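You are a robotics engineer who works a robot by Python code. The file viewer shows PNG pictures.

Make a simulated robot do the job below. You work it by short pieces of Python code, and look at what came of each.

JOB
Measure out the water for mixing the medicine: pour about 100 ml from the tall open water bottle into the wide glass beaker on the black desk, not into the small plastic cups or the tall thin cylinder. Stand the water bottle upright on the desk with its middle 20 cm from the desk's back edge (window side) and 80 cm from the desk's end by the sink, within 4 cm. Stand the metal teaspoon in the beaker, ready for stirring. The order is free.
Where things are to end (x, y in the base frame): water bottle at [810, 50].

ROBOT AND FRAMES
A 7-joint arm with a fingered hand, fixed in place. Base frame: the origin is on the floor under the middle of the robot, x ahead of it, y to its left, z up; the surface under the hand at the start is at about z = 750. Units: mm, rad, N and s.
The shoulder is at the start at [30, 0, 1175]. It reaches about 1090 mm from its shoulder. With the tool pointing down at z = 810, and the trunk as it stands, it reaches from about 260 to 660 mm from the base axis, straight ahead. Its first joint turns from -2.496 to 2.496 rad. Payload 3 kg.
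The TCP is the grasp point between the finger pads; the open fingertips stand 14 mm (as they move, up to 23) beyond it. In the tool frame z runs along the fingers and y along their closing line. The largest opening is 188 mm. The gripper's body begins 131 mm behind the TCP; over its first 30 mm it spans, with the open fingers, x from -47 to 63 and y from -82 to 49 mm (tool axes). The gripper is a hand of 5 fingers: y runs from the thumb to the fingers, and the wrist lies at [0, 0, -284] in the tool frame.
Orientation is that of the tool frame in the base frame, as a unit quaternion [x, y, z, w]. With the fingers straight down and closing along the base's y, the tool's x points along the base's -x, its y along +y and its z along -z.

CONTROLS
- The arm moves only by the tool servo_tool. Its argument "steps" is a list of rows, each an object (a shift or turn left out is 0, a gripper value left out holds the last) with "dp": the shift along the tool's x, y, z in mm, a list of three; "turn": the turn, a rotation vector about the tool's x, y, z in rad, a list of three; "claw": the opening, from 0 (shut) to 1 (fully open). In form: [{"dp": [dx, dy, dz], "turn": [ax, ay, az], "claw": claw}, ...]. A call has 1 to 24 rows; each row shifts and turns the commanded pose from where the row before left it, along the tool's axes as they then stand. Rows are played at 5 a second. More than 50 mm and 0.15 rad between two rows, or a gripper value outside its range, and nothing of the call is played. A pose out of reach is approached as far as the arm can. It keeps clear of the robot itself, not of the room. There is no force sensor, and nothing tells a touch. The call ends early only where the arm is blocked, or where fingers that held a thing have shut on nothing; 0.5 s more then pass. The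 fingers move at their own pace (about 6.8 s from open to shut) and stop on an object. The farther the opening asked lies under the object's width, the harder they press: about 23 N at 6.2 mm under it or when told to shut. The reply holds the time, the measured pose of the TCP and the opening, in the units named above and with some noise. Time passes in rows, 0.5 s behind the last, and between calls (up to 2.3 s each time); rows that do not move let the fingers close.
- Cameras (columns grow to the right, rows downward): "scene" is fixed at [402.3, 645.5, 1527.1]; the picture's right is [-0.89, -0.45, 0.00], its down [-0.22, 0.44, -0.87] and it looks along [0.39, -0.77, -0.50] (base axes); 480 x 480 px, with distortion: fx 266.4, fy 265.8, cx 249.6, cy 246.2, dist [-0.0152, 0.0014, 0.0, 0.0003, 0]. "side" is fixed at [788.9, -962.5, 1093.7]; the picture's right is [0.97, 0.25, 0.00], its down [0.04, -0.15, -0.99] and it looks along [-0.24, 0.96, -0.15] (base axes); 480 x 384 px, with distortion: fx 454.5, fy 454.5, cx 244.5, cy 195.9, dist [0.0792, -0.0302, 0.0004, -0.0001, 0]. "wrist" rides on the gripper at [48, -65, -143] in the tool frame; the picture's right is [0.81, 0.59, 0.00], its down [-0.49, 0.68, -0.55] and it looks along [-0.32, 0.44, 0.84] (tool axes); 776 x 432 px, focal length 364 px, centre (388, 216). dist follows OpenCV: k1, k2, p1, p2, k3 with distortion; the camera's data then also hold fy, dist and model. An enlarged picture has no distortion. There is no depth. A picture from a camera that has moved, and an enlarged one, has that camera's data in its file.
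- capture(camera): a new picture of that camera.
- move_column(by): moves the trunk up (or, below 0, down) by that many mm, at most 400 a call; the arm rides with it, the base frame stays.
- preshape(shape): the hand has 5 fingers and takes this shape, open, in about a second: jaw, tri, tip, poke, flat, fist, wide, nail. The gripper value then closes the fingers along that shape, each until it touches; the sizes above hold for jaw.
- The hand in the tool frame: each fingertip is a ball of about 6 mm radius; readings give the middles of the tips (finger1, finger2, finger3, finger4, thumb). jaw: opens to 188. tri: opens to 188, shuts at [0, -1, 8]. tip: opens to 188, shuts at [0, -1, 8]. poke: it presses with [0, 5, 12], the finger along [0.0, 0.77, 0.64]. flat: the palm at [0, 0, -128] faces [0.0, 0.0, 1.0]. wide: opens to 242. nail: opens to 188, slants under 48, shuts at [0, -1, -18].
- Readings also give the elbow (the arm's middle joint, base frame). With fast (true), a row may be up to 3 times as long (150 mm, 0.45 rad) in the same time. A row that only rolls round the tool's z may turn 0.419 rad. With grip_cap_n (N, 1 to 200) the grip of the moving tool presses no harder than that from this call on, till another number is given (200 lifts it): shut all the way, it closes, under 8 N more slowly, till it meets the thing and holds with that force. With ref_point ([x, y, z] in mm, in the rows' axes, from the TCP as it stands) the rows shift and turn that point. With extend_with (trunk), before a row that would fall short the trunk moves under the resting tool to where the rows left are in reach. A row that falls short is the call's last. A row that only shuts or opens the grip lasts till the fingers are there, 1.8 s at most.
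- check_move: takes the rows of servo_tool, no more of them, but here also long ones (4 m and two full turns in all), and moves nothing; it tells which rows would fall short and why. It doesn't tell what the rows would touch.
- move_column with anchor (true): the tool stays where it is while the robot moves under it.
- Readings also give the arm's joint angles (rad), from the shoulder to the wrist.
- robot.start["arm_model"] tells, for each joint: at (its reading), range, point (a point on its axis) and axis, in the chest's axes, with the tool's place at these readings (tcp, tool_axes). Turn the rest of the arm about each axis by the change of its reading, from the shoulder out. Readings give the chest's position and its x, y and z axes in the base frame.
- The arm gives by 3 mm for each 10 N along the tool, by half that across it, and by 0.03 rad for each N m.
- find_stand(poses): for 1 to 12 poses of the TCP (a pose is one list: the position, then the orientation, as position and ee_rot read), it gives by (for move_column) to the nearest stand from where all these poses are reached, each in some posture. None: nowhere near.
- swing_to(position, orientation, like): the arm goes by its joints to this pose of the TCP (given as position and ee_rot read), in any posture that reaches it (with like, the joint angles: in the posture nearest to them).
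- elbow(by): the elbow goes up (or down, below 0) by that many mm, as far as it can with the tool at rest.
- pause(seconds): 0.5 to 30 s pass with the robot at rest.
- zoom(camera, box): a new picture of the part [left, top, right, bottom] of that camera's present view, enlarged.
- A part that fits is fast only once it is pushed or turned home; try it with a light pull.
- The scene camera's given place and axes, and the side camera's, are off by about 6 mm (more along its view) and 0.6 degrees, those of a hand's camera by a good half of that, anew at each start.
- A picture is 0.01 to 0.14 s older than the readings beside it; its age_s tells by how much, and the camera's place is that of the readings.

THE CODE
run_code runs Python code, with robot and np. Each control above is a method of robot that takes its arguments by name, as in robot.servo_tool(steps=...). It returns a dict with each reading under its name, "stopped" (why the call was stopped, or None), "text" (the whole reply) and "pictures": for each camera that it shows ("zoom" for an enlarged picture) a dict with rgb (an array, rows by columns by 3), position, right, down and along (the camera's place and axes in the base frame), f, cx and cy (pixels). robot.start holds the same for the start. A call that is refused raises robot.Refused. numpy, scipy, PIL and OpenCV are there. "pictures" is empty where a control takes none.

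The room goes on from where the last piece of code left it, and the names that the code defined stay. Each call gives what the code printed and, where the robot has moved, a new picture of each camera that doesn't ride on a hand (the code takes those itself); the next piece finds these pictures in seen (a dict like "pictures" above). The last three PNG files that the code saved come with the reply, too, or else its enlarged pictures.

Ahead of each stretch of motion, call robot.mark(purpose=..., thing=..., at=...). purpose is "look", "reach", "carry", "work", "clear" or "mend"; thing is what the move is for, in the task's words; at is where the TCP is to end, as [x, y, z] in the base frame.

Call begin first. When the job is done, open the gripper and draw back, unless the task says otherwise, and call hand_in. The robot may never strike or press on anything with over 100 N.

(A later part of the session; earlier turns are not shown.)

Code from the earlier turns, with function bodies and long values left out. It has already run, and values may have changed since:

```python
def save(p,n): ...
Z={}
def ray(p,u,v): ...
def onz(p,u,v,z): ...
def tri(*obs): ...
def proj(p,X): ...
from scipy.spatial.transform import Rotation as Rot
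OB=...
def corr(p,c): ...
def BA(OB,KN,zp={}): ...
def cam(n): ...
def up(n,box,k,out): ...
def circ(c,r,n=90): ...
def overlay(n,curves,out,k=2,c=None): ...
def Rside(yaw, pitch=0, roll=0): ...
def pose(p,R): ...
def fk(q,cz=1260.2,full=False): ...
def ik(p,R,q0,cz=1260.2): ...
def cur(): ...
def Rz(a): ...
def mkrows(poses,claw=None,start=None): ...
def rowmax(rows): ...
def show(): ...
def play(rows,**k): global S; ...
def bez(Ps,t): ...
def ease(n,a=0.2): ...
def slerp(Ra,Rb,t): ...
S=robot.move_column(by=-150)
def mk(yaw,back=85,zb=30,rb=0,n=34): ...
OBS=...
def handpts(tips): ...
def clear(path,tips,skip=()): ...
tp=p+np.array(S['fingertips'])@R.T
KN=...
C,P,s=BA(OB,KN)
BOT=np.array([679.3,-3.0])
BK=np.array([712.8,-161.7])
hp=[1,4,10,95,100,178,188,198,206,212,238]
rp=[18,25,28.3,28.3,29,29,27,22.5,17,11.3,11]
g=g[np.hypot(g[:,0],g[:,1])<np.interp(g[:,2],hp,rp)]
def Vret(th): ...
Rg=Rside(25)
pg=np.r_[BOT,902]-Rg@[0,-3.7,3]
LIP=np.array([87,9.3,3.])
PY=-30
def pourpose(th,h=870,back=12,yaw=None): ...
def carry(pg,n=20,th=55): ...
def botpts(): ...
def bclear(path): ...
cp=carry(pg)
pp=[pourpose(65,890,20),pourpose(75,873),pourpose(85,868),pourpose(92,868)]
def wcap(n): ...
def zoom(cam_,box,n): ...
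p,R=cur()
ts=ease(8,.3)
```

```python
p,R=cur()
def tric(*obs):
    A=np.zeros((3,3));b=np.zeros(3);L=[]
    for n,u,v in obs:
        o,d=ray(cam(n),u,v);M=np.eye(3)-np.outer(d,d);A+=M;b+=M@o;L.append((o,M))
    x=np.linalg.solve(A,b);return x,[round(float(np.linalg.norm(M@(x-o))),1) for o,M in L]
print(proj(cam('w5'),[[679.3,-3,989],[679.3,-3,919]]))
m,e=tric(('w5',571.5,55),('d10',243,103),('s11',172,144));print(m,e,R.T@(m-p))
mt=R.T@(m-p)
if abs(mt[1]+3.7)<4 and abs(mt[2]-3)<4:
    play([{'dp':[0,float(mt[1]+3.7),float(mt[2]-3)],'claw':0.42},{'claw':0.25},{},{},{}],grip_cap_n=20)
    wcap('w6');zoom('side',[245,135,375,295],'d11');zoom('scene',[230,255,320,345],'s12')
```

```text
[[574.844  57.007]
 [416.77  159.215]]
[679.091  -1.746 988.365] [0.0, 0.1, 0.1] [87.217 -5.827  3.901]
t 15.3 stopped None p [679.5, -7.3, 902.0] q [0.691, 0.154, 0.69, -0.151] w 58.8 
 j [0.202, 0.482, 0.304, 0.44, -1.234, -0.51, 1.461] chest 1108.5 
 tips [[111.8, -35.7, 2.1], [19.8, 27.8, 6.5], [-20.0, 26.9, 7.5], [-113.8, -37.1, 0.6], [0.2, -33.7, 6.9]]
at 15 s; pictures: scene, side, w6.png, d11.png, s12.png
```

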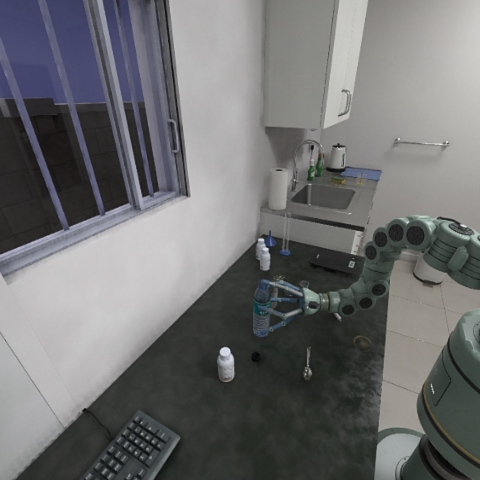

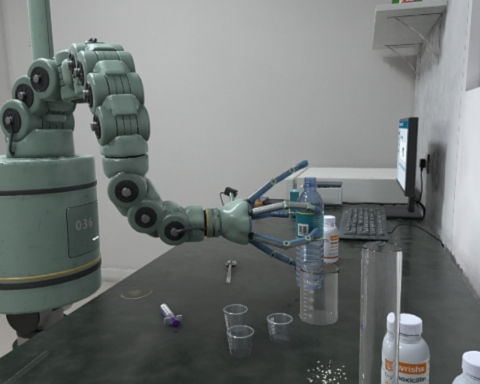

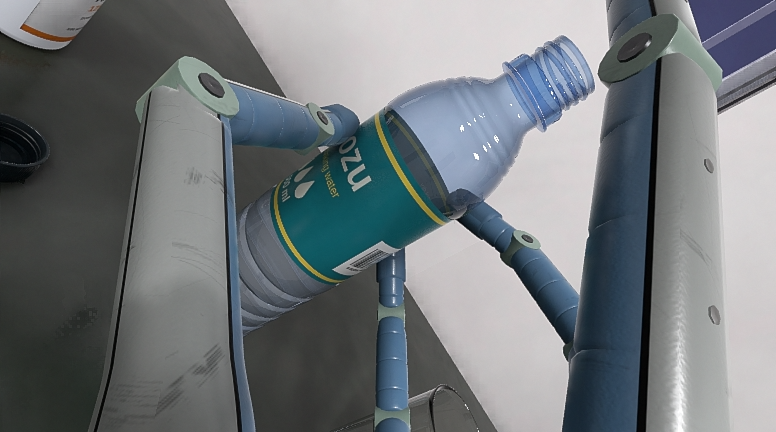

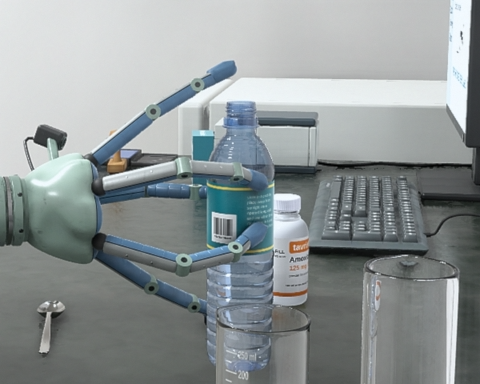

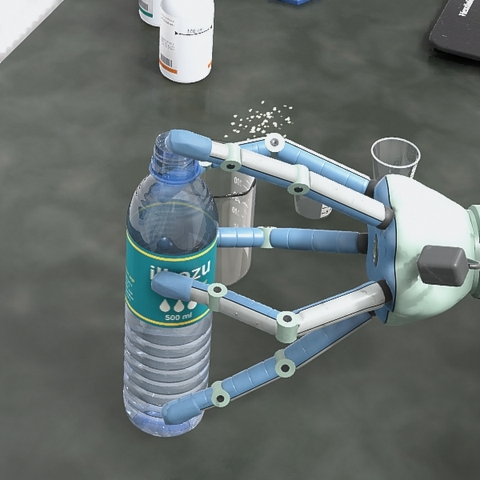

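```python
r=robot.capture(camera='wrist');print(r['text']);Z['w7']=r['pictures']['wrist'];save(Z['w7'],'w7.png')
zoom('side',[270,160,350,260],'d12');zoom('scene',[235,275,300,340],'s13')
```

```text
taken
at 15 s; pictures: w7.png, d12.png, s13.png
```

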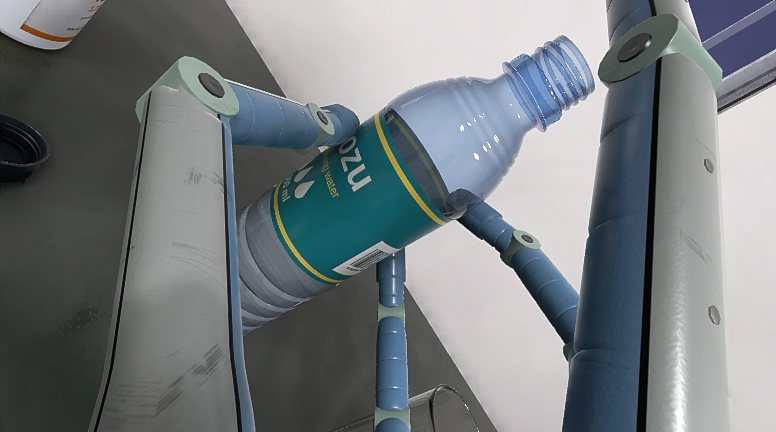

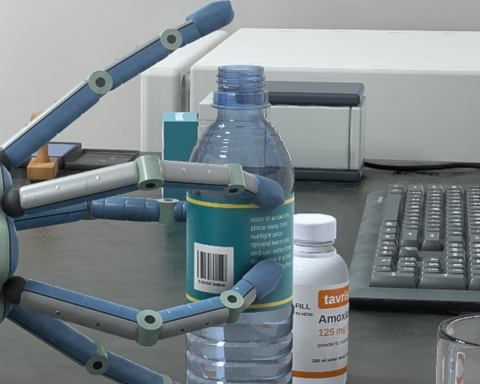

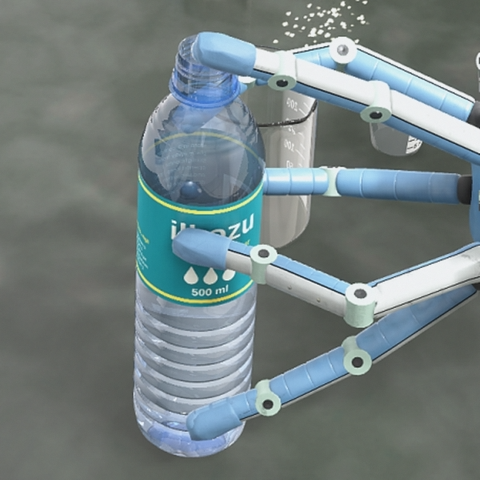

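```python
def carry(pg,n=24,th=55):
    p1,R1=pourpose(th,h=925,back=28)
    out=[]
    for t in ease(n,0.25):
        u=np.clip((t-.12)/.88,0,1);u=u*u*(2-u)
        out.append((bez([pg,pg+[0,0,65],p1+[-15,20,65],p1],t),Rside(25+(PY-25)*u)@Rz(th*u*u)))
    return out
cp=carry(cur()[0]);print(rowmax(mkrows(cp)),bclear(cp[6:]),clear(cp[6:],S['fingertips'],['bottle']))
robot.mark(purpose='carry',thing='water bottle',at=cp[-1][0].round().tolist())
play(mkrows(cp[:6]))
wcap('w8');zoom('side',[245,135,375,295],'d13');zoom('scene',[230,255,320,345],'s14')
```

```text
(np.float64(9.489027804097109), np.float64(0.13048075288898428)) {'desk': 26, 'beaker': 45, 'cupA': 181, 'cupB': 242, 'cupC': 208, 'med': 148, 'cap': 87, 'med2': 271, 'cyl': 434, 'syr': 242} {'desk': 61, 'beaker': 46, 'cupA': 169, 'cupB': 230, 'cupC': 164, 'med': 128, 'cap': 92, 'med2': 295, 'cyl': 442, 'syr': 130}
t 17.0 stopped None p [684.9, -10.9, 928.6] q [0.691, 0.15, 0.691, -0.149] w 58.3 
 j [0.223, 0.452, 0.305, 0.454, -1.237, -0.492, 1.461] chest 1108.5 
 tips [[103.4, -33.5, 4.5], [20.5, 27.3, 7.5], [-20.0, 28.3, 6.8], [-107.4, -35.0, 2.5], [0.3, -33.2, 6.9]]
at 17 s; pictures: scene, side, w8.png, d13.png, s14.png
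```

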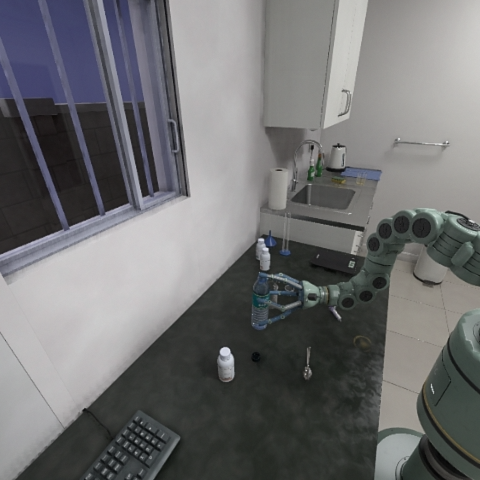

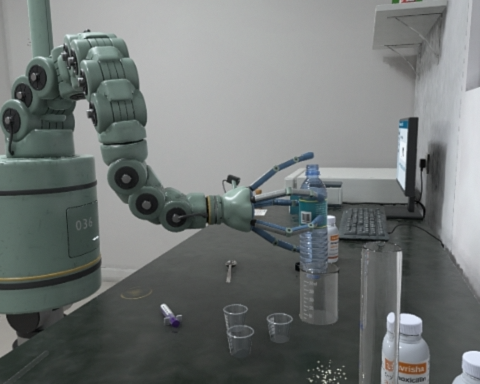

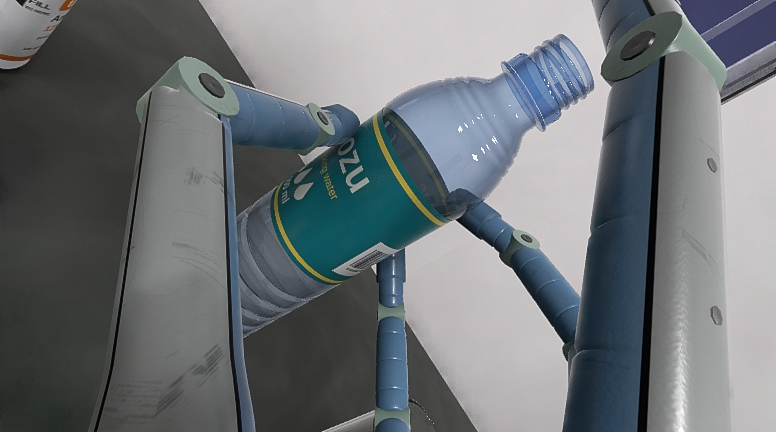

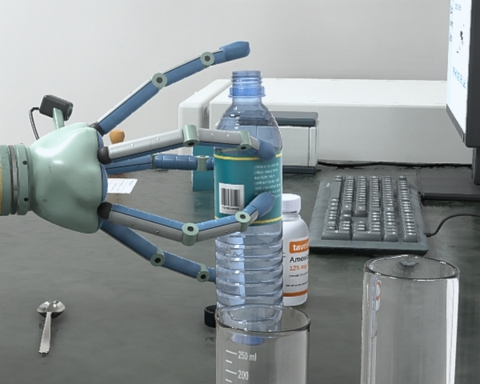

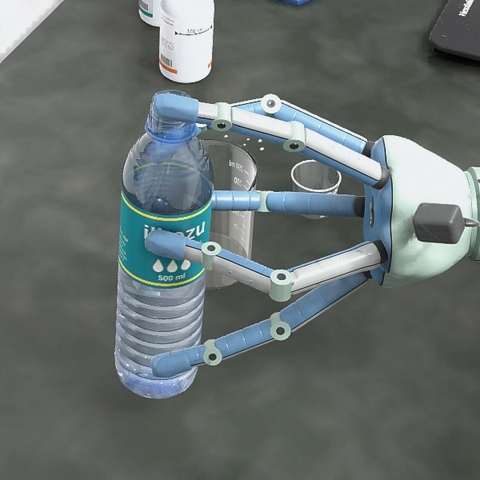

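```python
play(mkrows(cp[6:]));print(cp[-1][0])
wcap('w9');zoom('side',[275,185,425,335],'d14');zoom('scene',[200,240,310,350],'s15')
```

```text
t 21.0 stopped None p [763.3, -70.4, 882.5] q [0.521, -0.478, 0.69, -0.151] w 58.2 
 j [-0.785, 0.562, 0.386, 0.286, 0.579, -0.412, 2.41] chest 1108.5 
 tips [[103.4, -33.5, 4.5], [20.5, 27.3, 7.5], [-20.0, 28.3, 6.8], [-106.1, -34.0, 4.2], [0.3, -33.2, 6.9]]
[762.502 -69.613 882.717]
at 21 s; pictures: scene, side, w9.png, d14.png, s15.png
```

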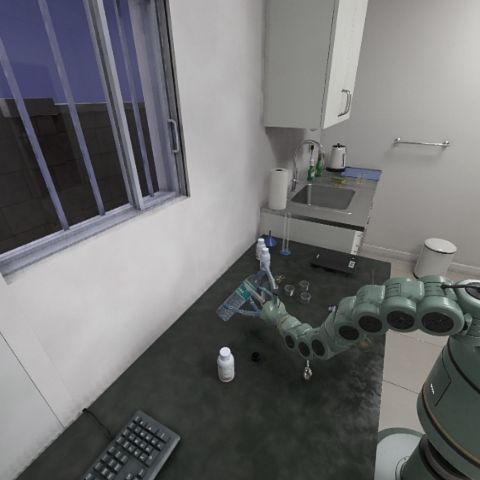

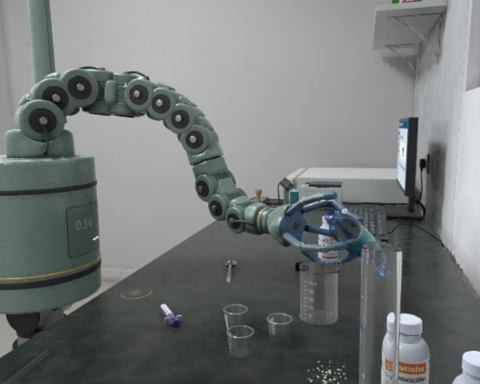

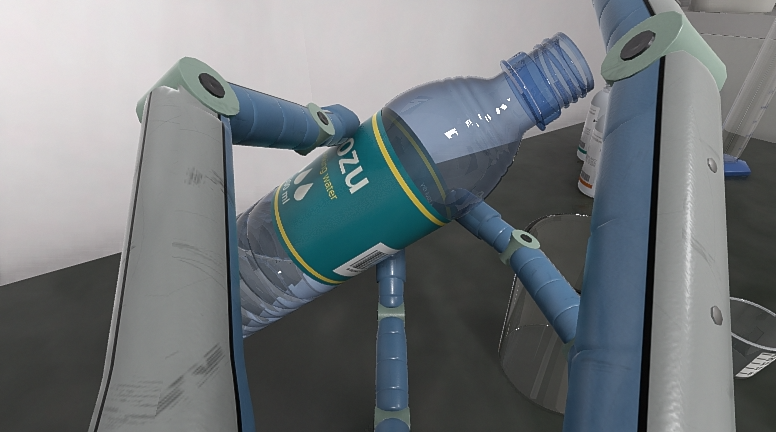

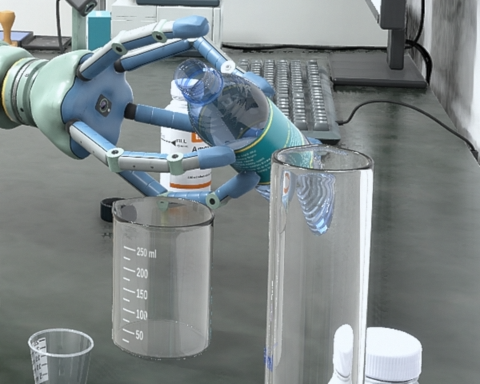

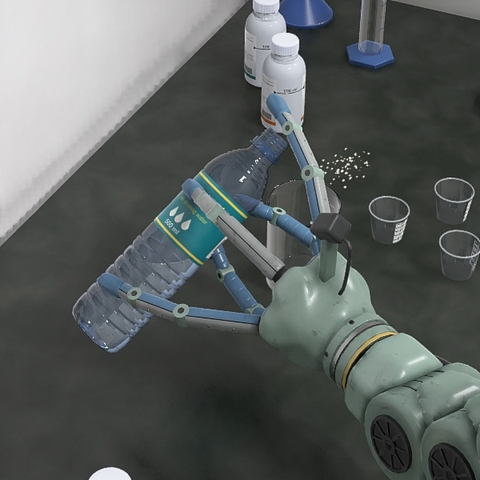

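```python
p,R=cur()
m,e=tric(('w9',577,60),('d14',192,72),('s15',278,136));print(m,e,R.T@(m-p))
zoom('wrist',[200,20,620,350],'w10');zoom('scene',[212,262,277,327],'s16');zoom('side',[315,195,395,275],'d15')
up('w10',(100,0,680,432),2,'o1.png');up('s16',(0,0,480,480),2,'o2.png');up('d15',(0,0,480,384),2,'o3.png')
```

```text
[ 728.296 -127.29   938.84 ] [0.7, 0.6, 0.7] [87.03  -7.665 -1.704]
at 21 s; pictures: o1.png, o2.png, o3.png
```

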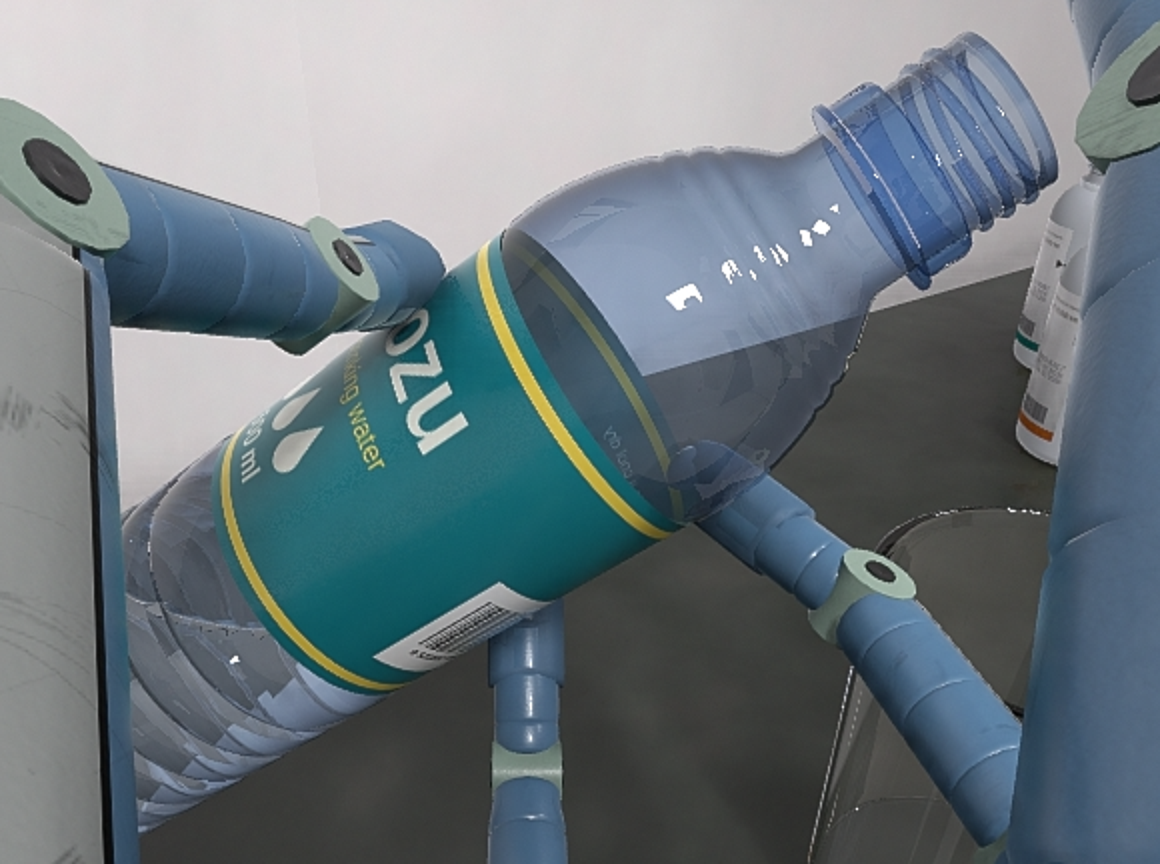

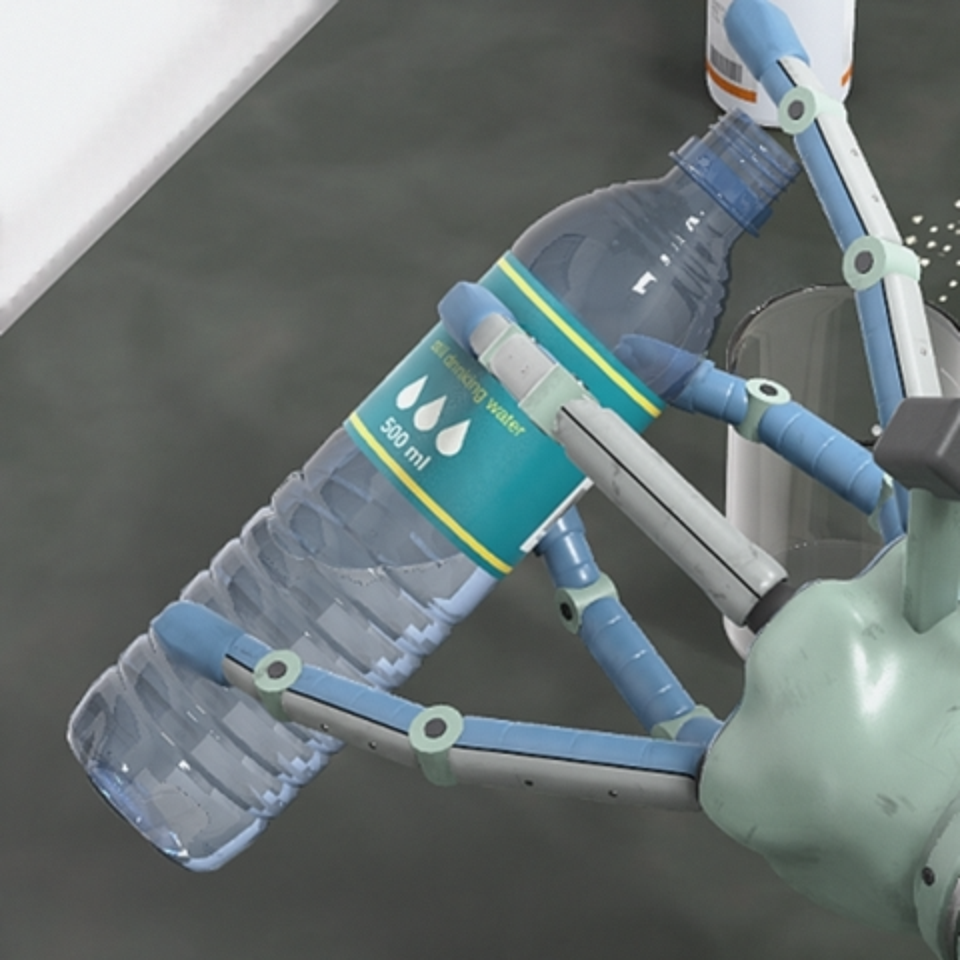

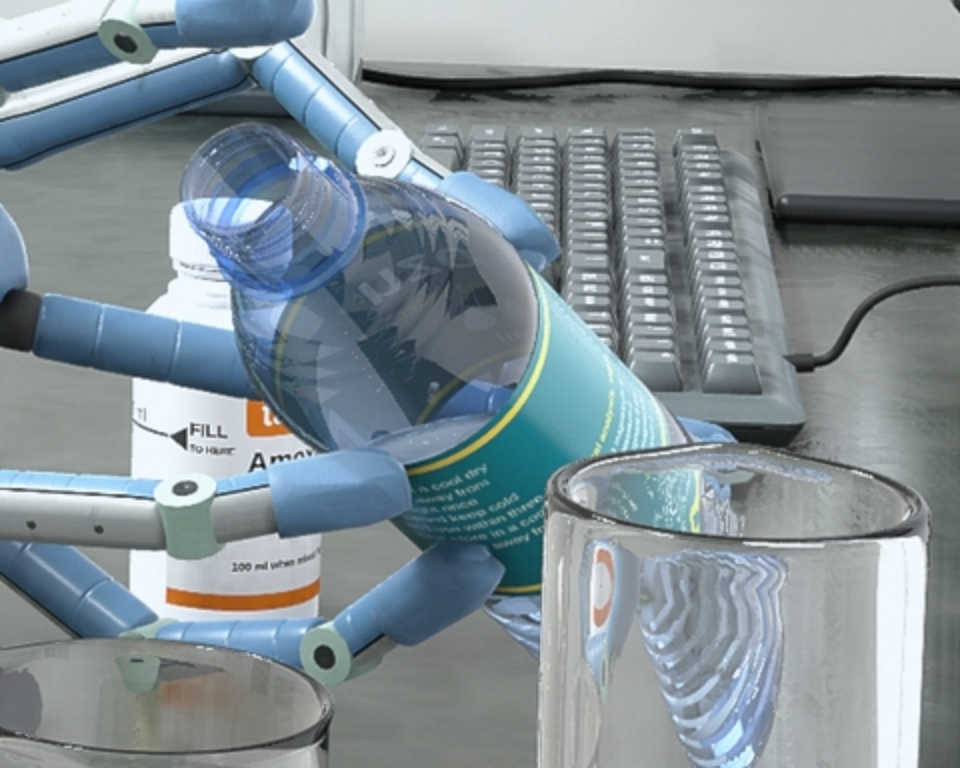

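```python
l1,e=tric(('w10',100+(503+683)/4,(231+524)/4),('s16',(505+663)/4,(252+407)/4));print(R.T@(l1-p),e)
m2,e=tric(('w10',100+(968+1056)/4,(31+178)/4),('s16',(740+803)/4,(108+166)/4),('d15',241/2,178/2));print(R.T@(m2-p),e)
o,d=ray(cam('s16'),(72+218)/4,(722+868)/4);o=R.T@(o-p);d=R.T@d
for z in (-2,2,6):print(o+d*(z-o[2])/d[2])
A0=np.array([87,-6.5,-1.]);A1=np.array([-151,0,2.]);ax=(A0-A1)/np.linalg.norm(A0-A1)
for n,u,v in [('s16',200,286),('s16',165,278),('s16',225,279),('w10',100+100,313),('w10',100+70,302)]:
    o,d=ray(cam(n),u,v);ts=np.arange(50,1400,.2);X=(o+ts[:,None]*d-p)@R-A1;rr=np.linalg.norm(X-np.outer(X@ax,ax),axis=1);i=np.argmax(rr<28.7);W=o+ts[i]*d
    b=p+R@A1;c=(R@ax)[2];s_=np.sqrt(1-c*c);print(W,np.degrees(np.arccos(c)),((g[:,2]*c-g[:,0]*s_)<W[2]-b[2]).sum()*.5/1000)
```

```text
[18.401 -8.311 -2.744] [0.1, 0.1]
[87.593 -6.879 -2.296] [1.2, 1.0, 0.7]
[-143.598   -8.591   -2.   ]
[-144.517   -4.016    2.   ]
[-145.435    0.558    6.   ]
[772.949  -8.971 865.148] 53.31745236585055 288.6
[790.146  -3.859 867.56 ] 53.31745236585055 299.148
[763.58  -18.085 866.329] 53.31745236585055 293.727
[770.068 -12.49  867.196] 53.31745236585055 297.517
[781.379  -5.427 866.998] 53.31745236585055 296.654
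at 21 s; pictures: none, as the robot has not moved
```

```python
LIP=np.array([87.3,5.5,-2.])
pp=[pourpose(55+25*t,925-58*t,28-16*t) for t in ease(14,.3)]
print(bclear(pp),clear(pp,S['fingertips'],['bottle']))
ck=robot.check_move(steps=mkrows(pp+[pourpose(86,865),pourpose(93,865)]))['text'];print(ck)
if ck.startswith('every'):
    robot.mark(purpose='work',thing='water bottle',at=pourpose(89,865)[0].round().tolist())
    play(mkrows(pp))
def pst():
    p,R=cur();print('lip',p+R@LIP,'tilt',np.degrees(np.arccos(R[2,0])))
pst();zoom('wrist',[330,0,776,330],'w11');zoom('scene',[232,255,302,325],'s17');zoom('side',[270,220,390,330],'d16')
```

```text
{'desk': 26, 'beaker': 11, 'cupA': 129, 'cupB': 198, 'cupC': 165, 'med': 156, 'cap': 161, 'med2': 247, 'cyl': 415, 'syr': 246} {'desk': 42, 'beaker': 39, 'cupA': 154, 'cupB': 211, 'cupC': 164, 'med': 138, 'cap': 75, 'med2': 253, 'cyl': 414, 'syr': 203}
every row is in reach
fingertips at the last pose, as now bent (base frame): [[716.0, -170.0, 903.0], [761.0, -97.0, 848.0], [781.0, -62.0, 849.0], [819.0, 11.0, 916.0], [769.0, -82.0, 909.0]]
t 24.3 stopped None p [764.0, -77.2, 858.0] q [0.406, -0.579, 0.64, -0.3] w 57.5 
 j [-0.696, 0.586, 0.318, 0.278, 0.621, -0.417, 2.885] chest 1111.4 
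 tips [[103.4, -33.5, 4.5], [20.5, 27.3, 7.5], [-20.0, 28.3, 6.8], [-105.3, -34.0, 2.9], [0.3, -33.2, 6.9]]
lip [ 719.    -151.617  867.628] tilt 80.07635262566414
at 25 s; pictures: scene, side, w11.png, s17.png, d16.png
```

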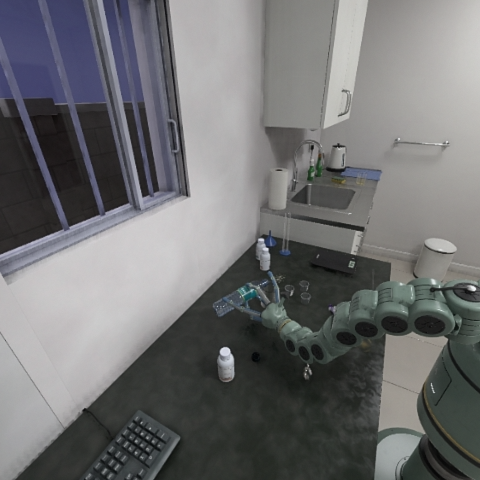

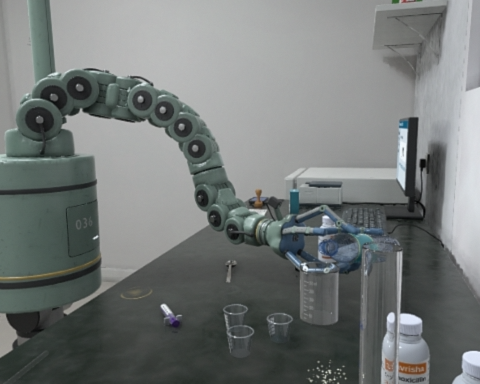

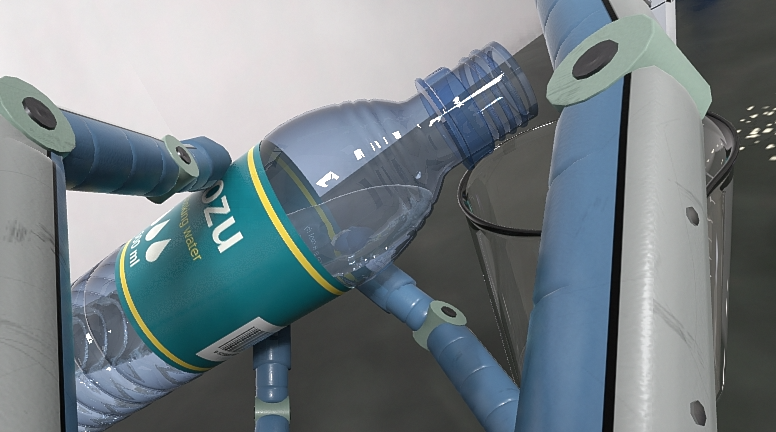

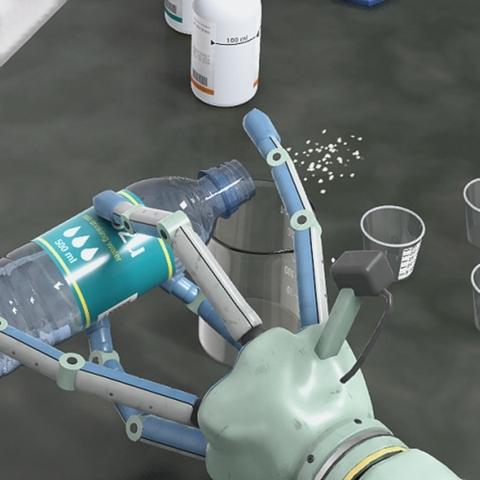

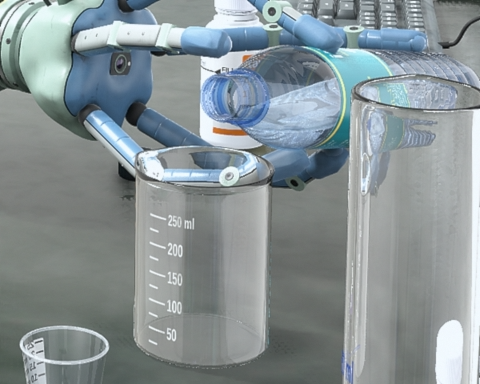

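```python
p,R=cur();m,e=tric(('w11',516,74),('s17',245,174),('d16',221,97));print(m,e,R.T@(m-p))
play(mkrows([pourpose(80+6*t,867-2*t,12,-30-2*t) for t in np.arange(1,9)/8]));pst()
zoom('wrist',[330,0,776,330],'w12');zoom('side',[280,232,370,328],'d17');up('d17',(0,0,480,384),2,'d17.png')
```

```text
[ 720.58  -151.972  880.451] [0.8, 0.7, 0.4] [89.039 -7.214 -0.459]
t 27.3 stopped None p [765.8, -79.7, 864.8] q [0.363, -0.608, 0.63, -0.318] w 57.5 
 j [-0.696, 0.586, 0.304, 0.265, 0.709, -0.408, 2.927] chest 1111.4 
 tips [[103.4, -33.5, 4.5], [20.5, 27.3, 7.5], [-20.0, 28.3, 6.8], [-106.3, -33.8, 4.5], [0.3, -33.2, 6.9]]
lip [ 717.272 -152.502  865.495] tilt 85.94405957533316
at 29 s; pictures: scene, side, w12.png, d17.png
```

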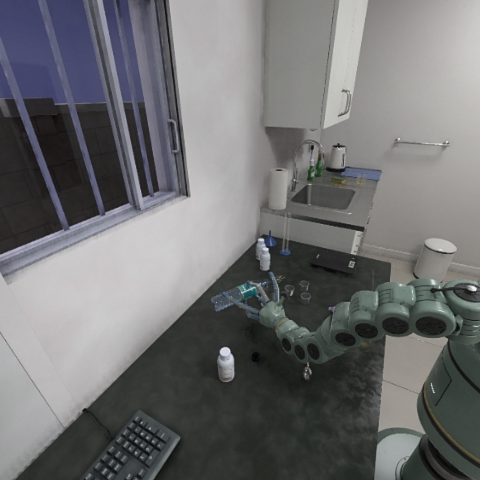

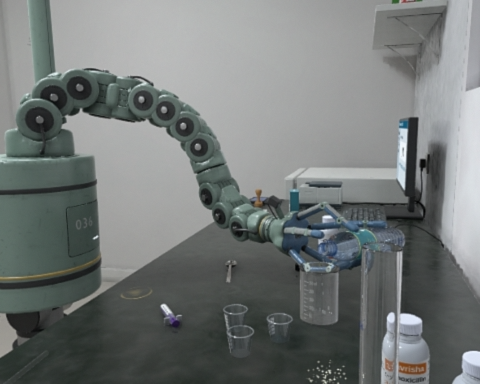

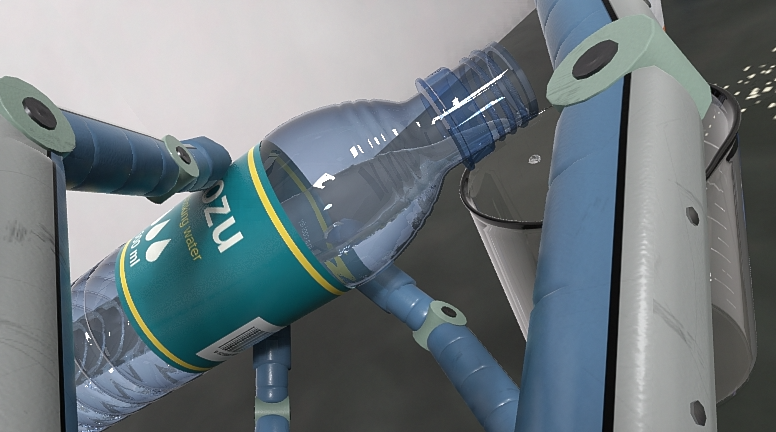

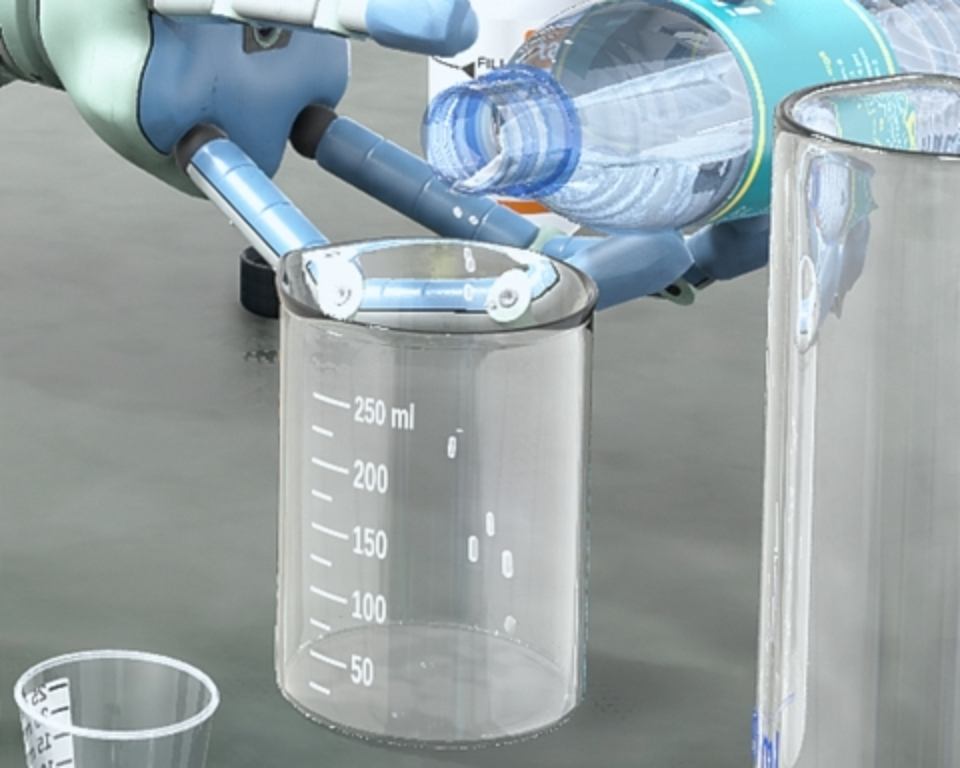

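```python
play(mkrows([pourpose(86+2.5*t,865-1*t,11,-32-1*t) for t in np.arange(1,6)/5]));pst()
def lev(n):
    r=robot.zoom(camera='side',box=[280,250,370,328]);Z[n]=r['pictures']['zoom'];up(n,(60,0,400,384),2,n+'.png');print(n,r.get('clock'))
lev('d18');lev('d19')
```

```text
t 33.0 stopped None p [769.3, -78.3, 866.5] q [0.344, -0.617, 0.626, -0.332] w 57.5 
 j [-0.695, 0.588, 0.297, 0.257, 0.731, -0.405, 2.955] chest 1111.4 
 tips [[103.4, -33.5, 4.5], [20.5, 27.3, 7.5], [-20.0, 28.3, 6.8], [-104.7, -34.1, 3.3], [0.3, -33.2, 6.9]]
lip [ 720.134 -150.583  862.826] tilt 88.79805256622245
d18 None
d19 None
at 35 s; pictures: scene, side, d18.png, d19.png
```

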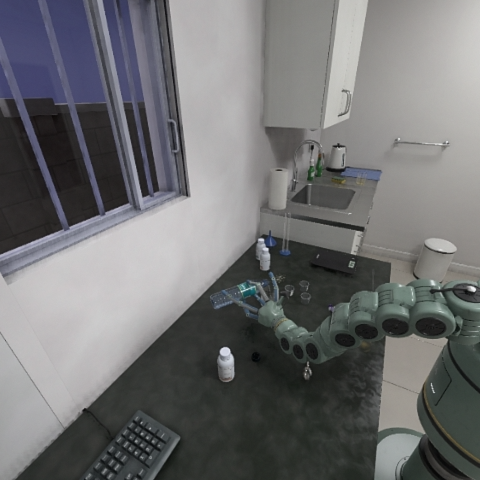

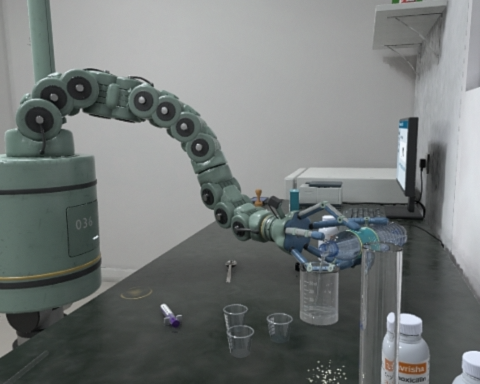

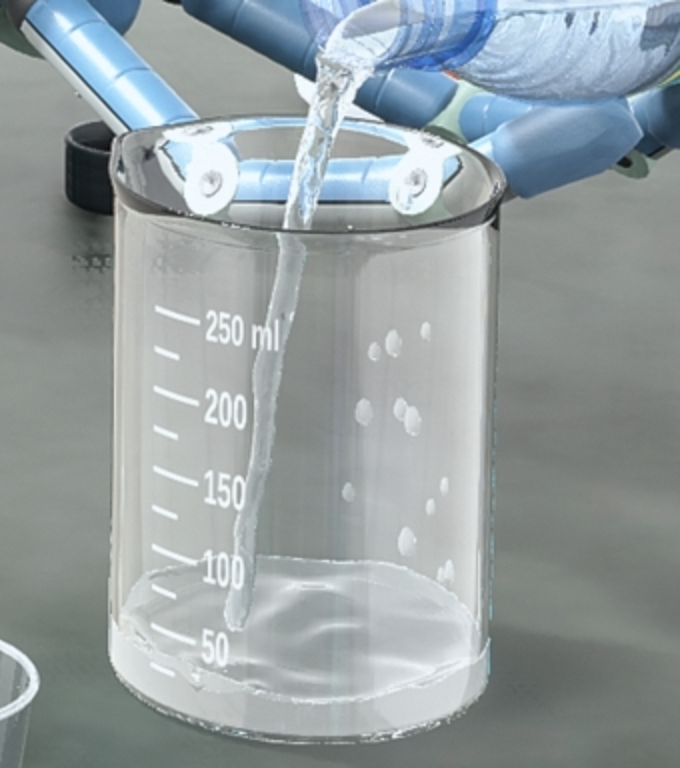

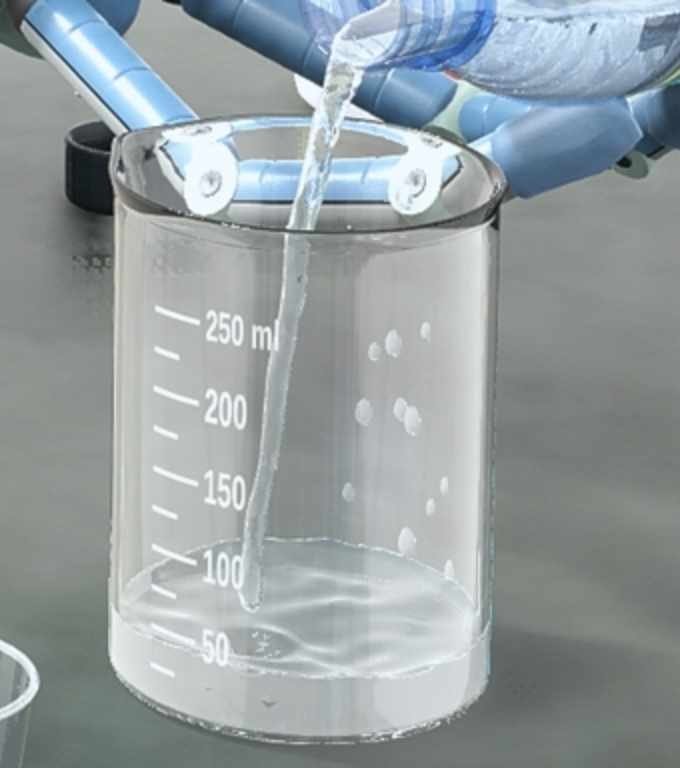

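```python
lev('d20')
```

```text
d20 None
at 37 s; pictures: d20.png
```

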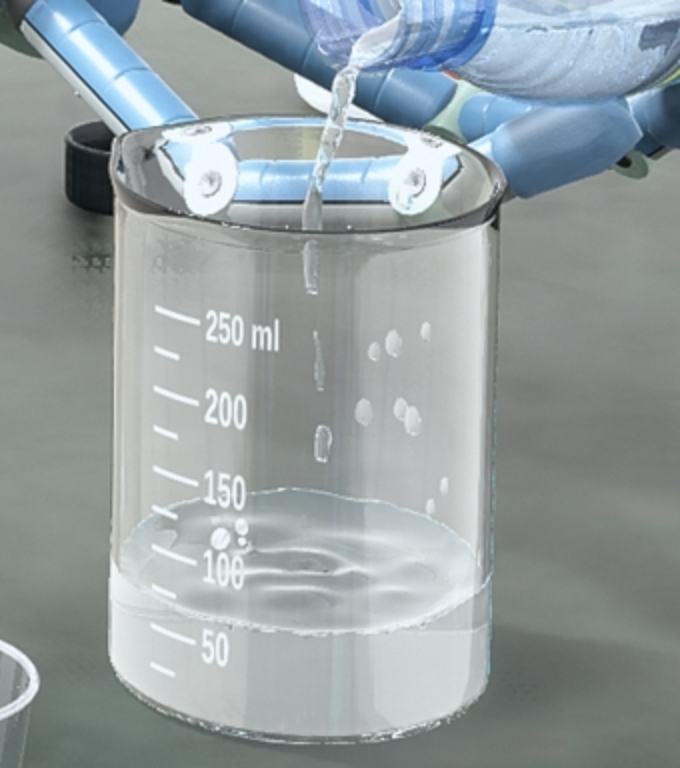

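```python
play([{'turn':[0,0,float(np.radians(.35))]}]*2,ref_point=LIP.tolist());pst()
lev('d21');lev('d22')
```

```text
t 41.2 stopped None p [769.1, -79.6, 868.5] q [0.341, -0.617, 0.624, -0.336] w 57.5 
 j [-0.695, 0.586, 0.3, 0.26, 0.724, -0.407, 2.971] chest 1111.4 
 tips [[103.4, -33.5, 4.5], [20.5, 27.3, 7.5], [-20.0, 28.3, 6.8], [-106.6, -33.7, 4.1], [0.3, -33.2, 6.9]]
lip [ 720.155 -151.982  863.946] tilt 89.37246678217343
d21 None
d22 None
at 43 s; pictures: scene, side, d21.png, d22.png
```

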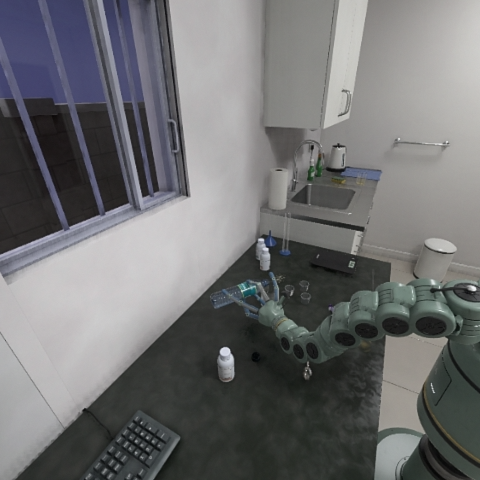

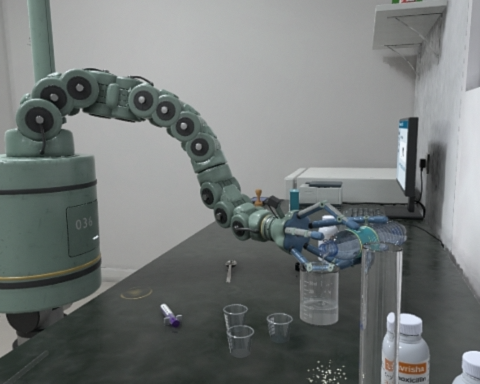

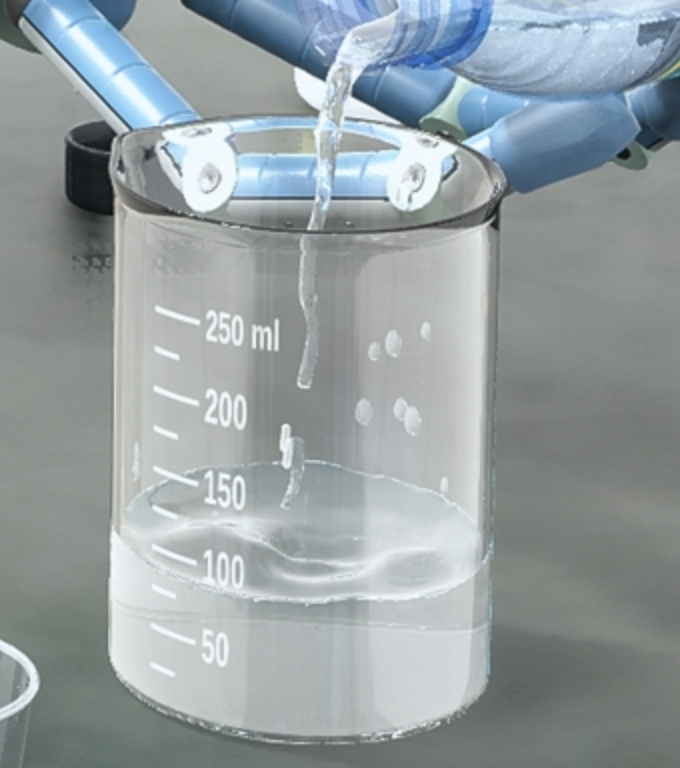

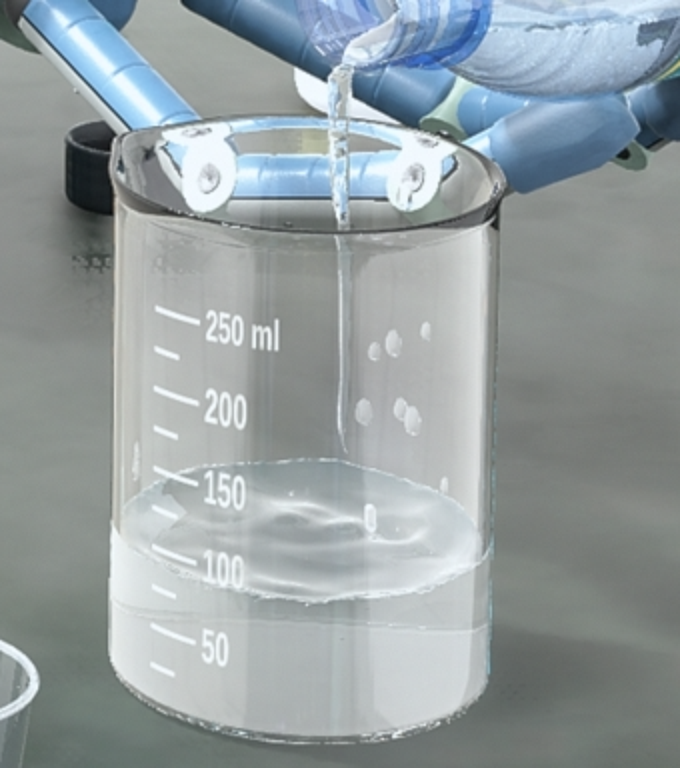

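```python
lev('d23')
```

```text
d23 None
at 46 s; pictures: d23.png
```

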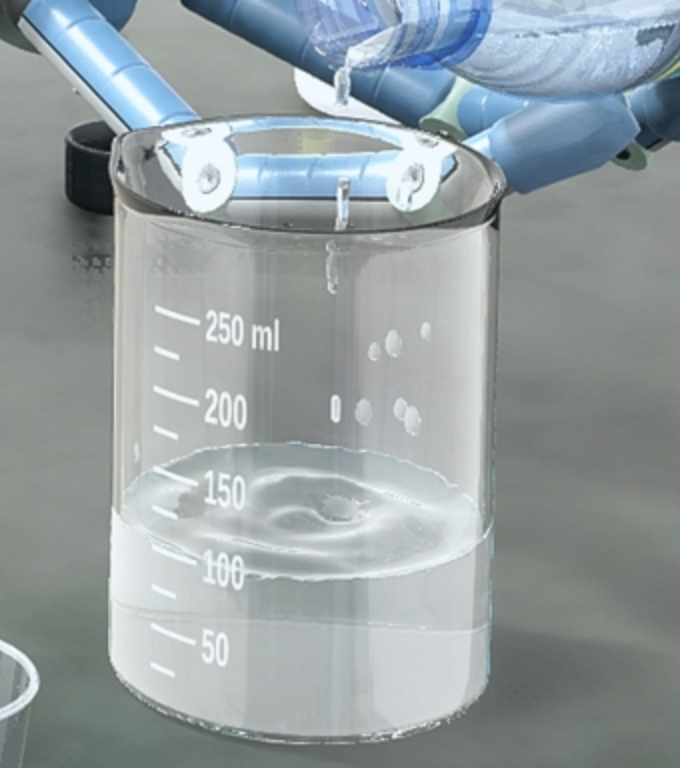

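```python
play(mkrows([pourpose(87,865,11,-33),pourpose(83.5,866,11,-33),pourpose(80,870,11,-32.5),pourpose(77,875,12,-32),pourpose(75,880,12,-31.5),pourpose(74,882,12,-31)]));pst()
lev('d24')
```

```text
t 50.0 stopped None p [764.0, -78.7, 862.9] q [0.428, -0.563, 0.658, -0.259] w 57.5 
 j [-0.688, 0.583, 0.309, 0.276, 0.66, -0.417, 2.751] chest 1111.4 
 tips [[103.4, -33.5, 4.5], [20.5, 27.3, 7.5], [-20.0, 28.3, 6.8], [-104.5, -33.8, 3.6], [0.3, -33.2, 6.9]]
lip [ 717.902 -150.752  881.314] tilt 74.24286919748978
d24 None
at 51 s; pictures: scene, side, d24.png
```

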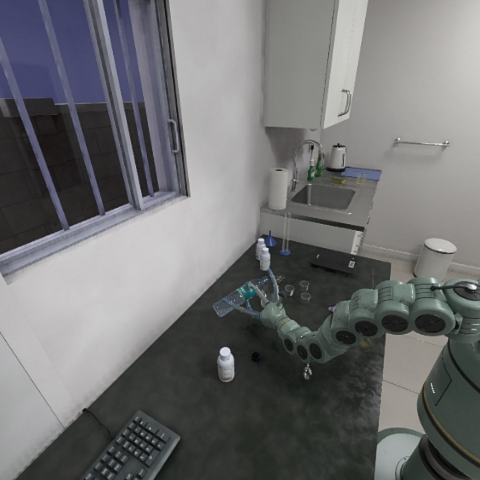

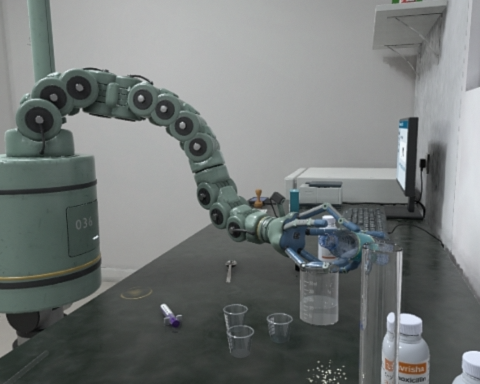

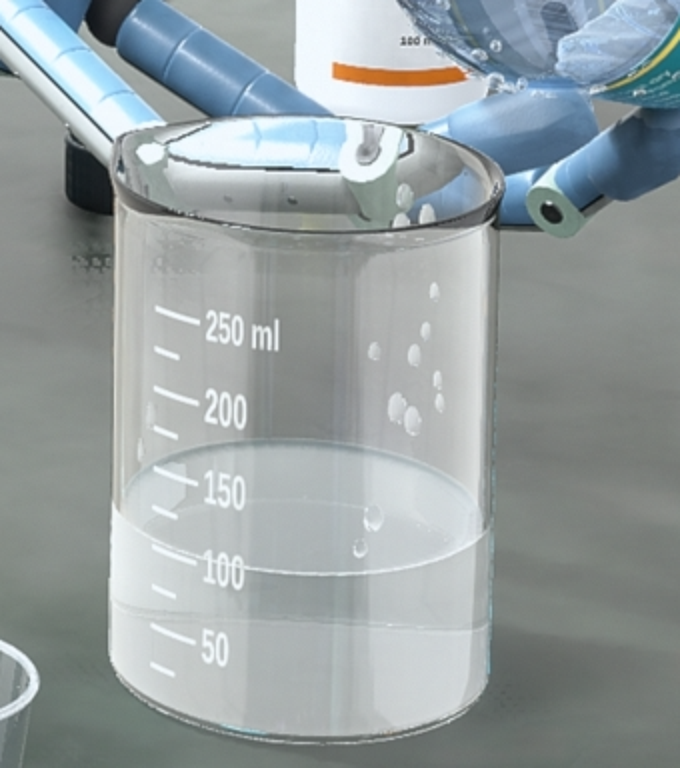

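```python
p,R=cur();Rp=Rside(0)@Rz(1.0);pl=np.array([810,50,902.])-Rp@[0,-5,0]
p1=pl+[0,0,14]
path=[(bez([p,p+[8,15,60],p1+[-10,-25,40],p1],t),Rside(-31*(1-t))@Rz(1+73.2*(1-min(1,t/.95)))) for t in ease(22,.25)]
print(rowmax(mkrows(path)),bclear(path),clear(path,S['fingertips'],['bottle']))
ck=robot.check_move(steps=mkrows(path+[(pl,Rp)]))['text'];print(ck)
if ck.startswith('every') and min(bclear(path).values())>8:
    robot.mark(purpose='carry',thing='water bottle',at=pl.round().tolist())
    play(mkrows(path))
    wcap('w13');zoom('side',[300,150,420,290],'d25');zoom('scene',[185,265,265,345],'s18')
```

```text
(np.float64(10.324235451512132), np.float64(0.08032681263078284)) {'desk': 14, 'beaker': 19, 'cupA': 141, 'cupB': 206, 'cupC': 175, 'med': 123, 'cap': 133, 'med2': 249, 'cyl': 416, 'syr': 255} {'desk': 47, 'beaker': 36, 'cupA': 158, 'cupB': 224, 'cupC': 162, 'med': 85, 'cap': 80, 'med2': 260, 'cyl': 418, 'syr': 208}
every row is in reach
fingertips at the last pose, as now bent (base frame): [[815.0, 77.0, 1005.0], [817.0, 18.0, 921.0], [817.0, 18.0, 881.0], [813.0, 81.0, 797.0], [817.0, 78.0, 902.0]]
t 55.4 stopped None p [808.4, 46.1, 915.9] q [0.709, -0.004, 0.705, -0.006] w 57.3 
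 j [-0.37, 0.49, 0.246, 0.374, -0.127, -0.466, 1.56] chest 1111.4 
 tips [[103.4, -33.5, 4.5], [20.5, 27.3, 7.5], [-20.0, 28.3, 6.8], [-106.5, -34.5, 4.6], [0.3, -33.2, 6.9]]
at 56 s; pictures: scene, side, w13.png, d25.png, s18.png
```

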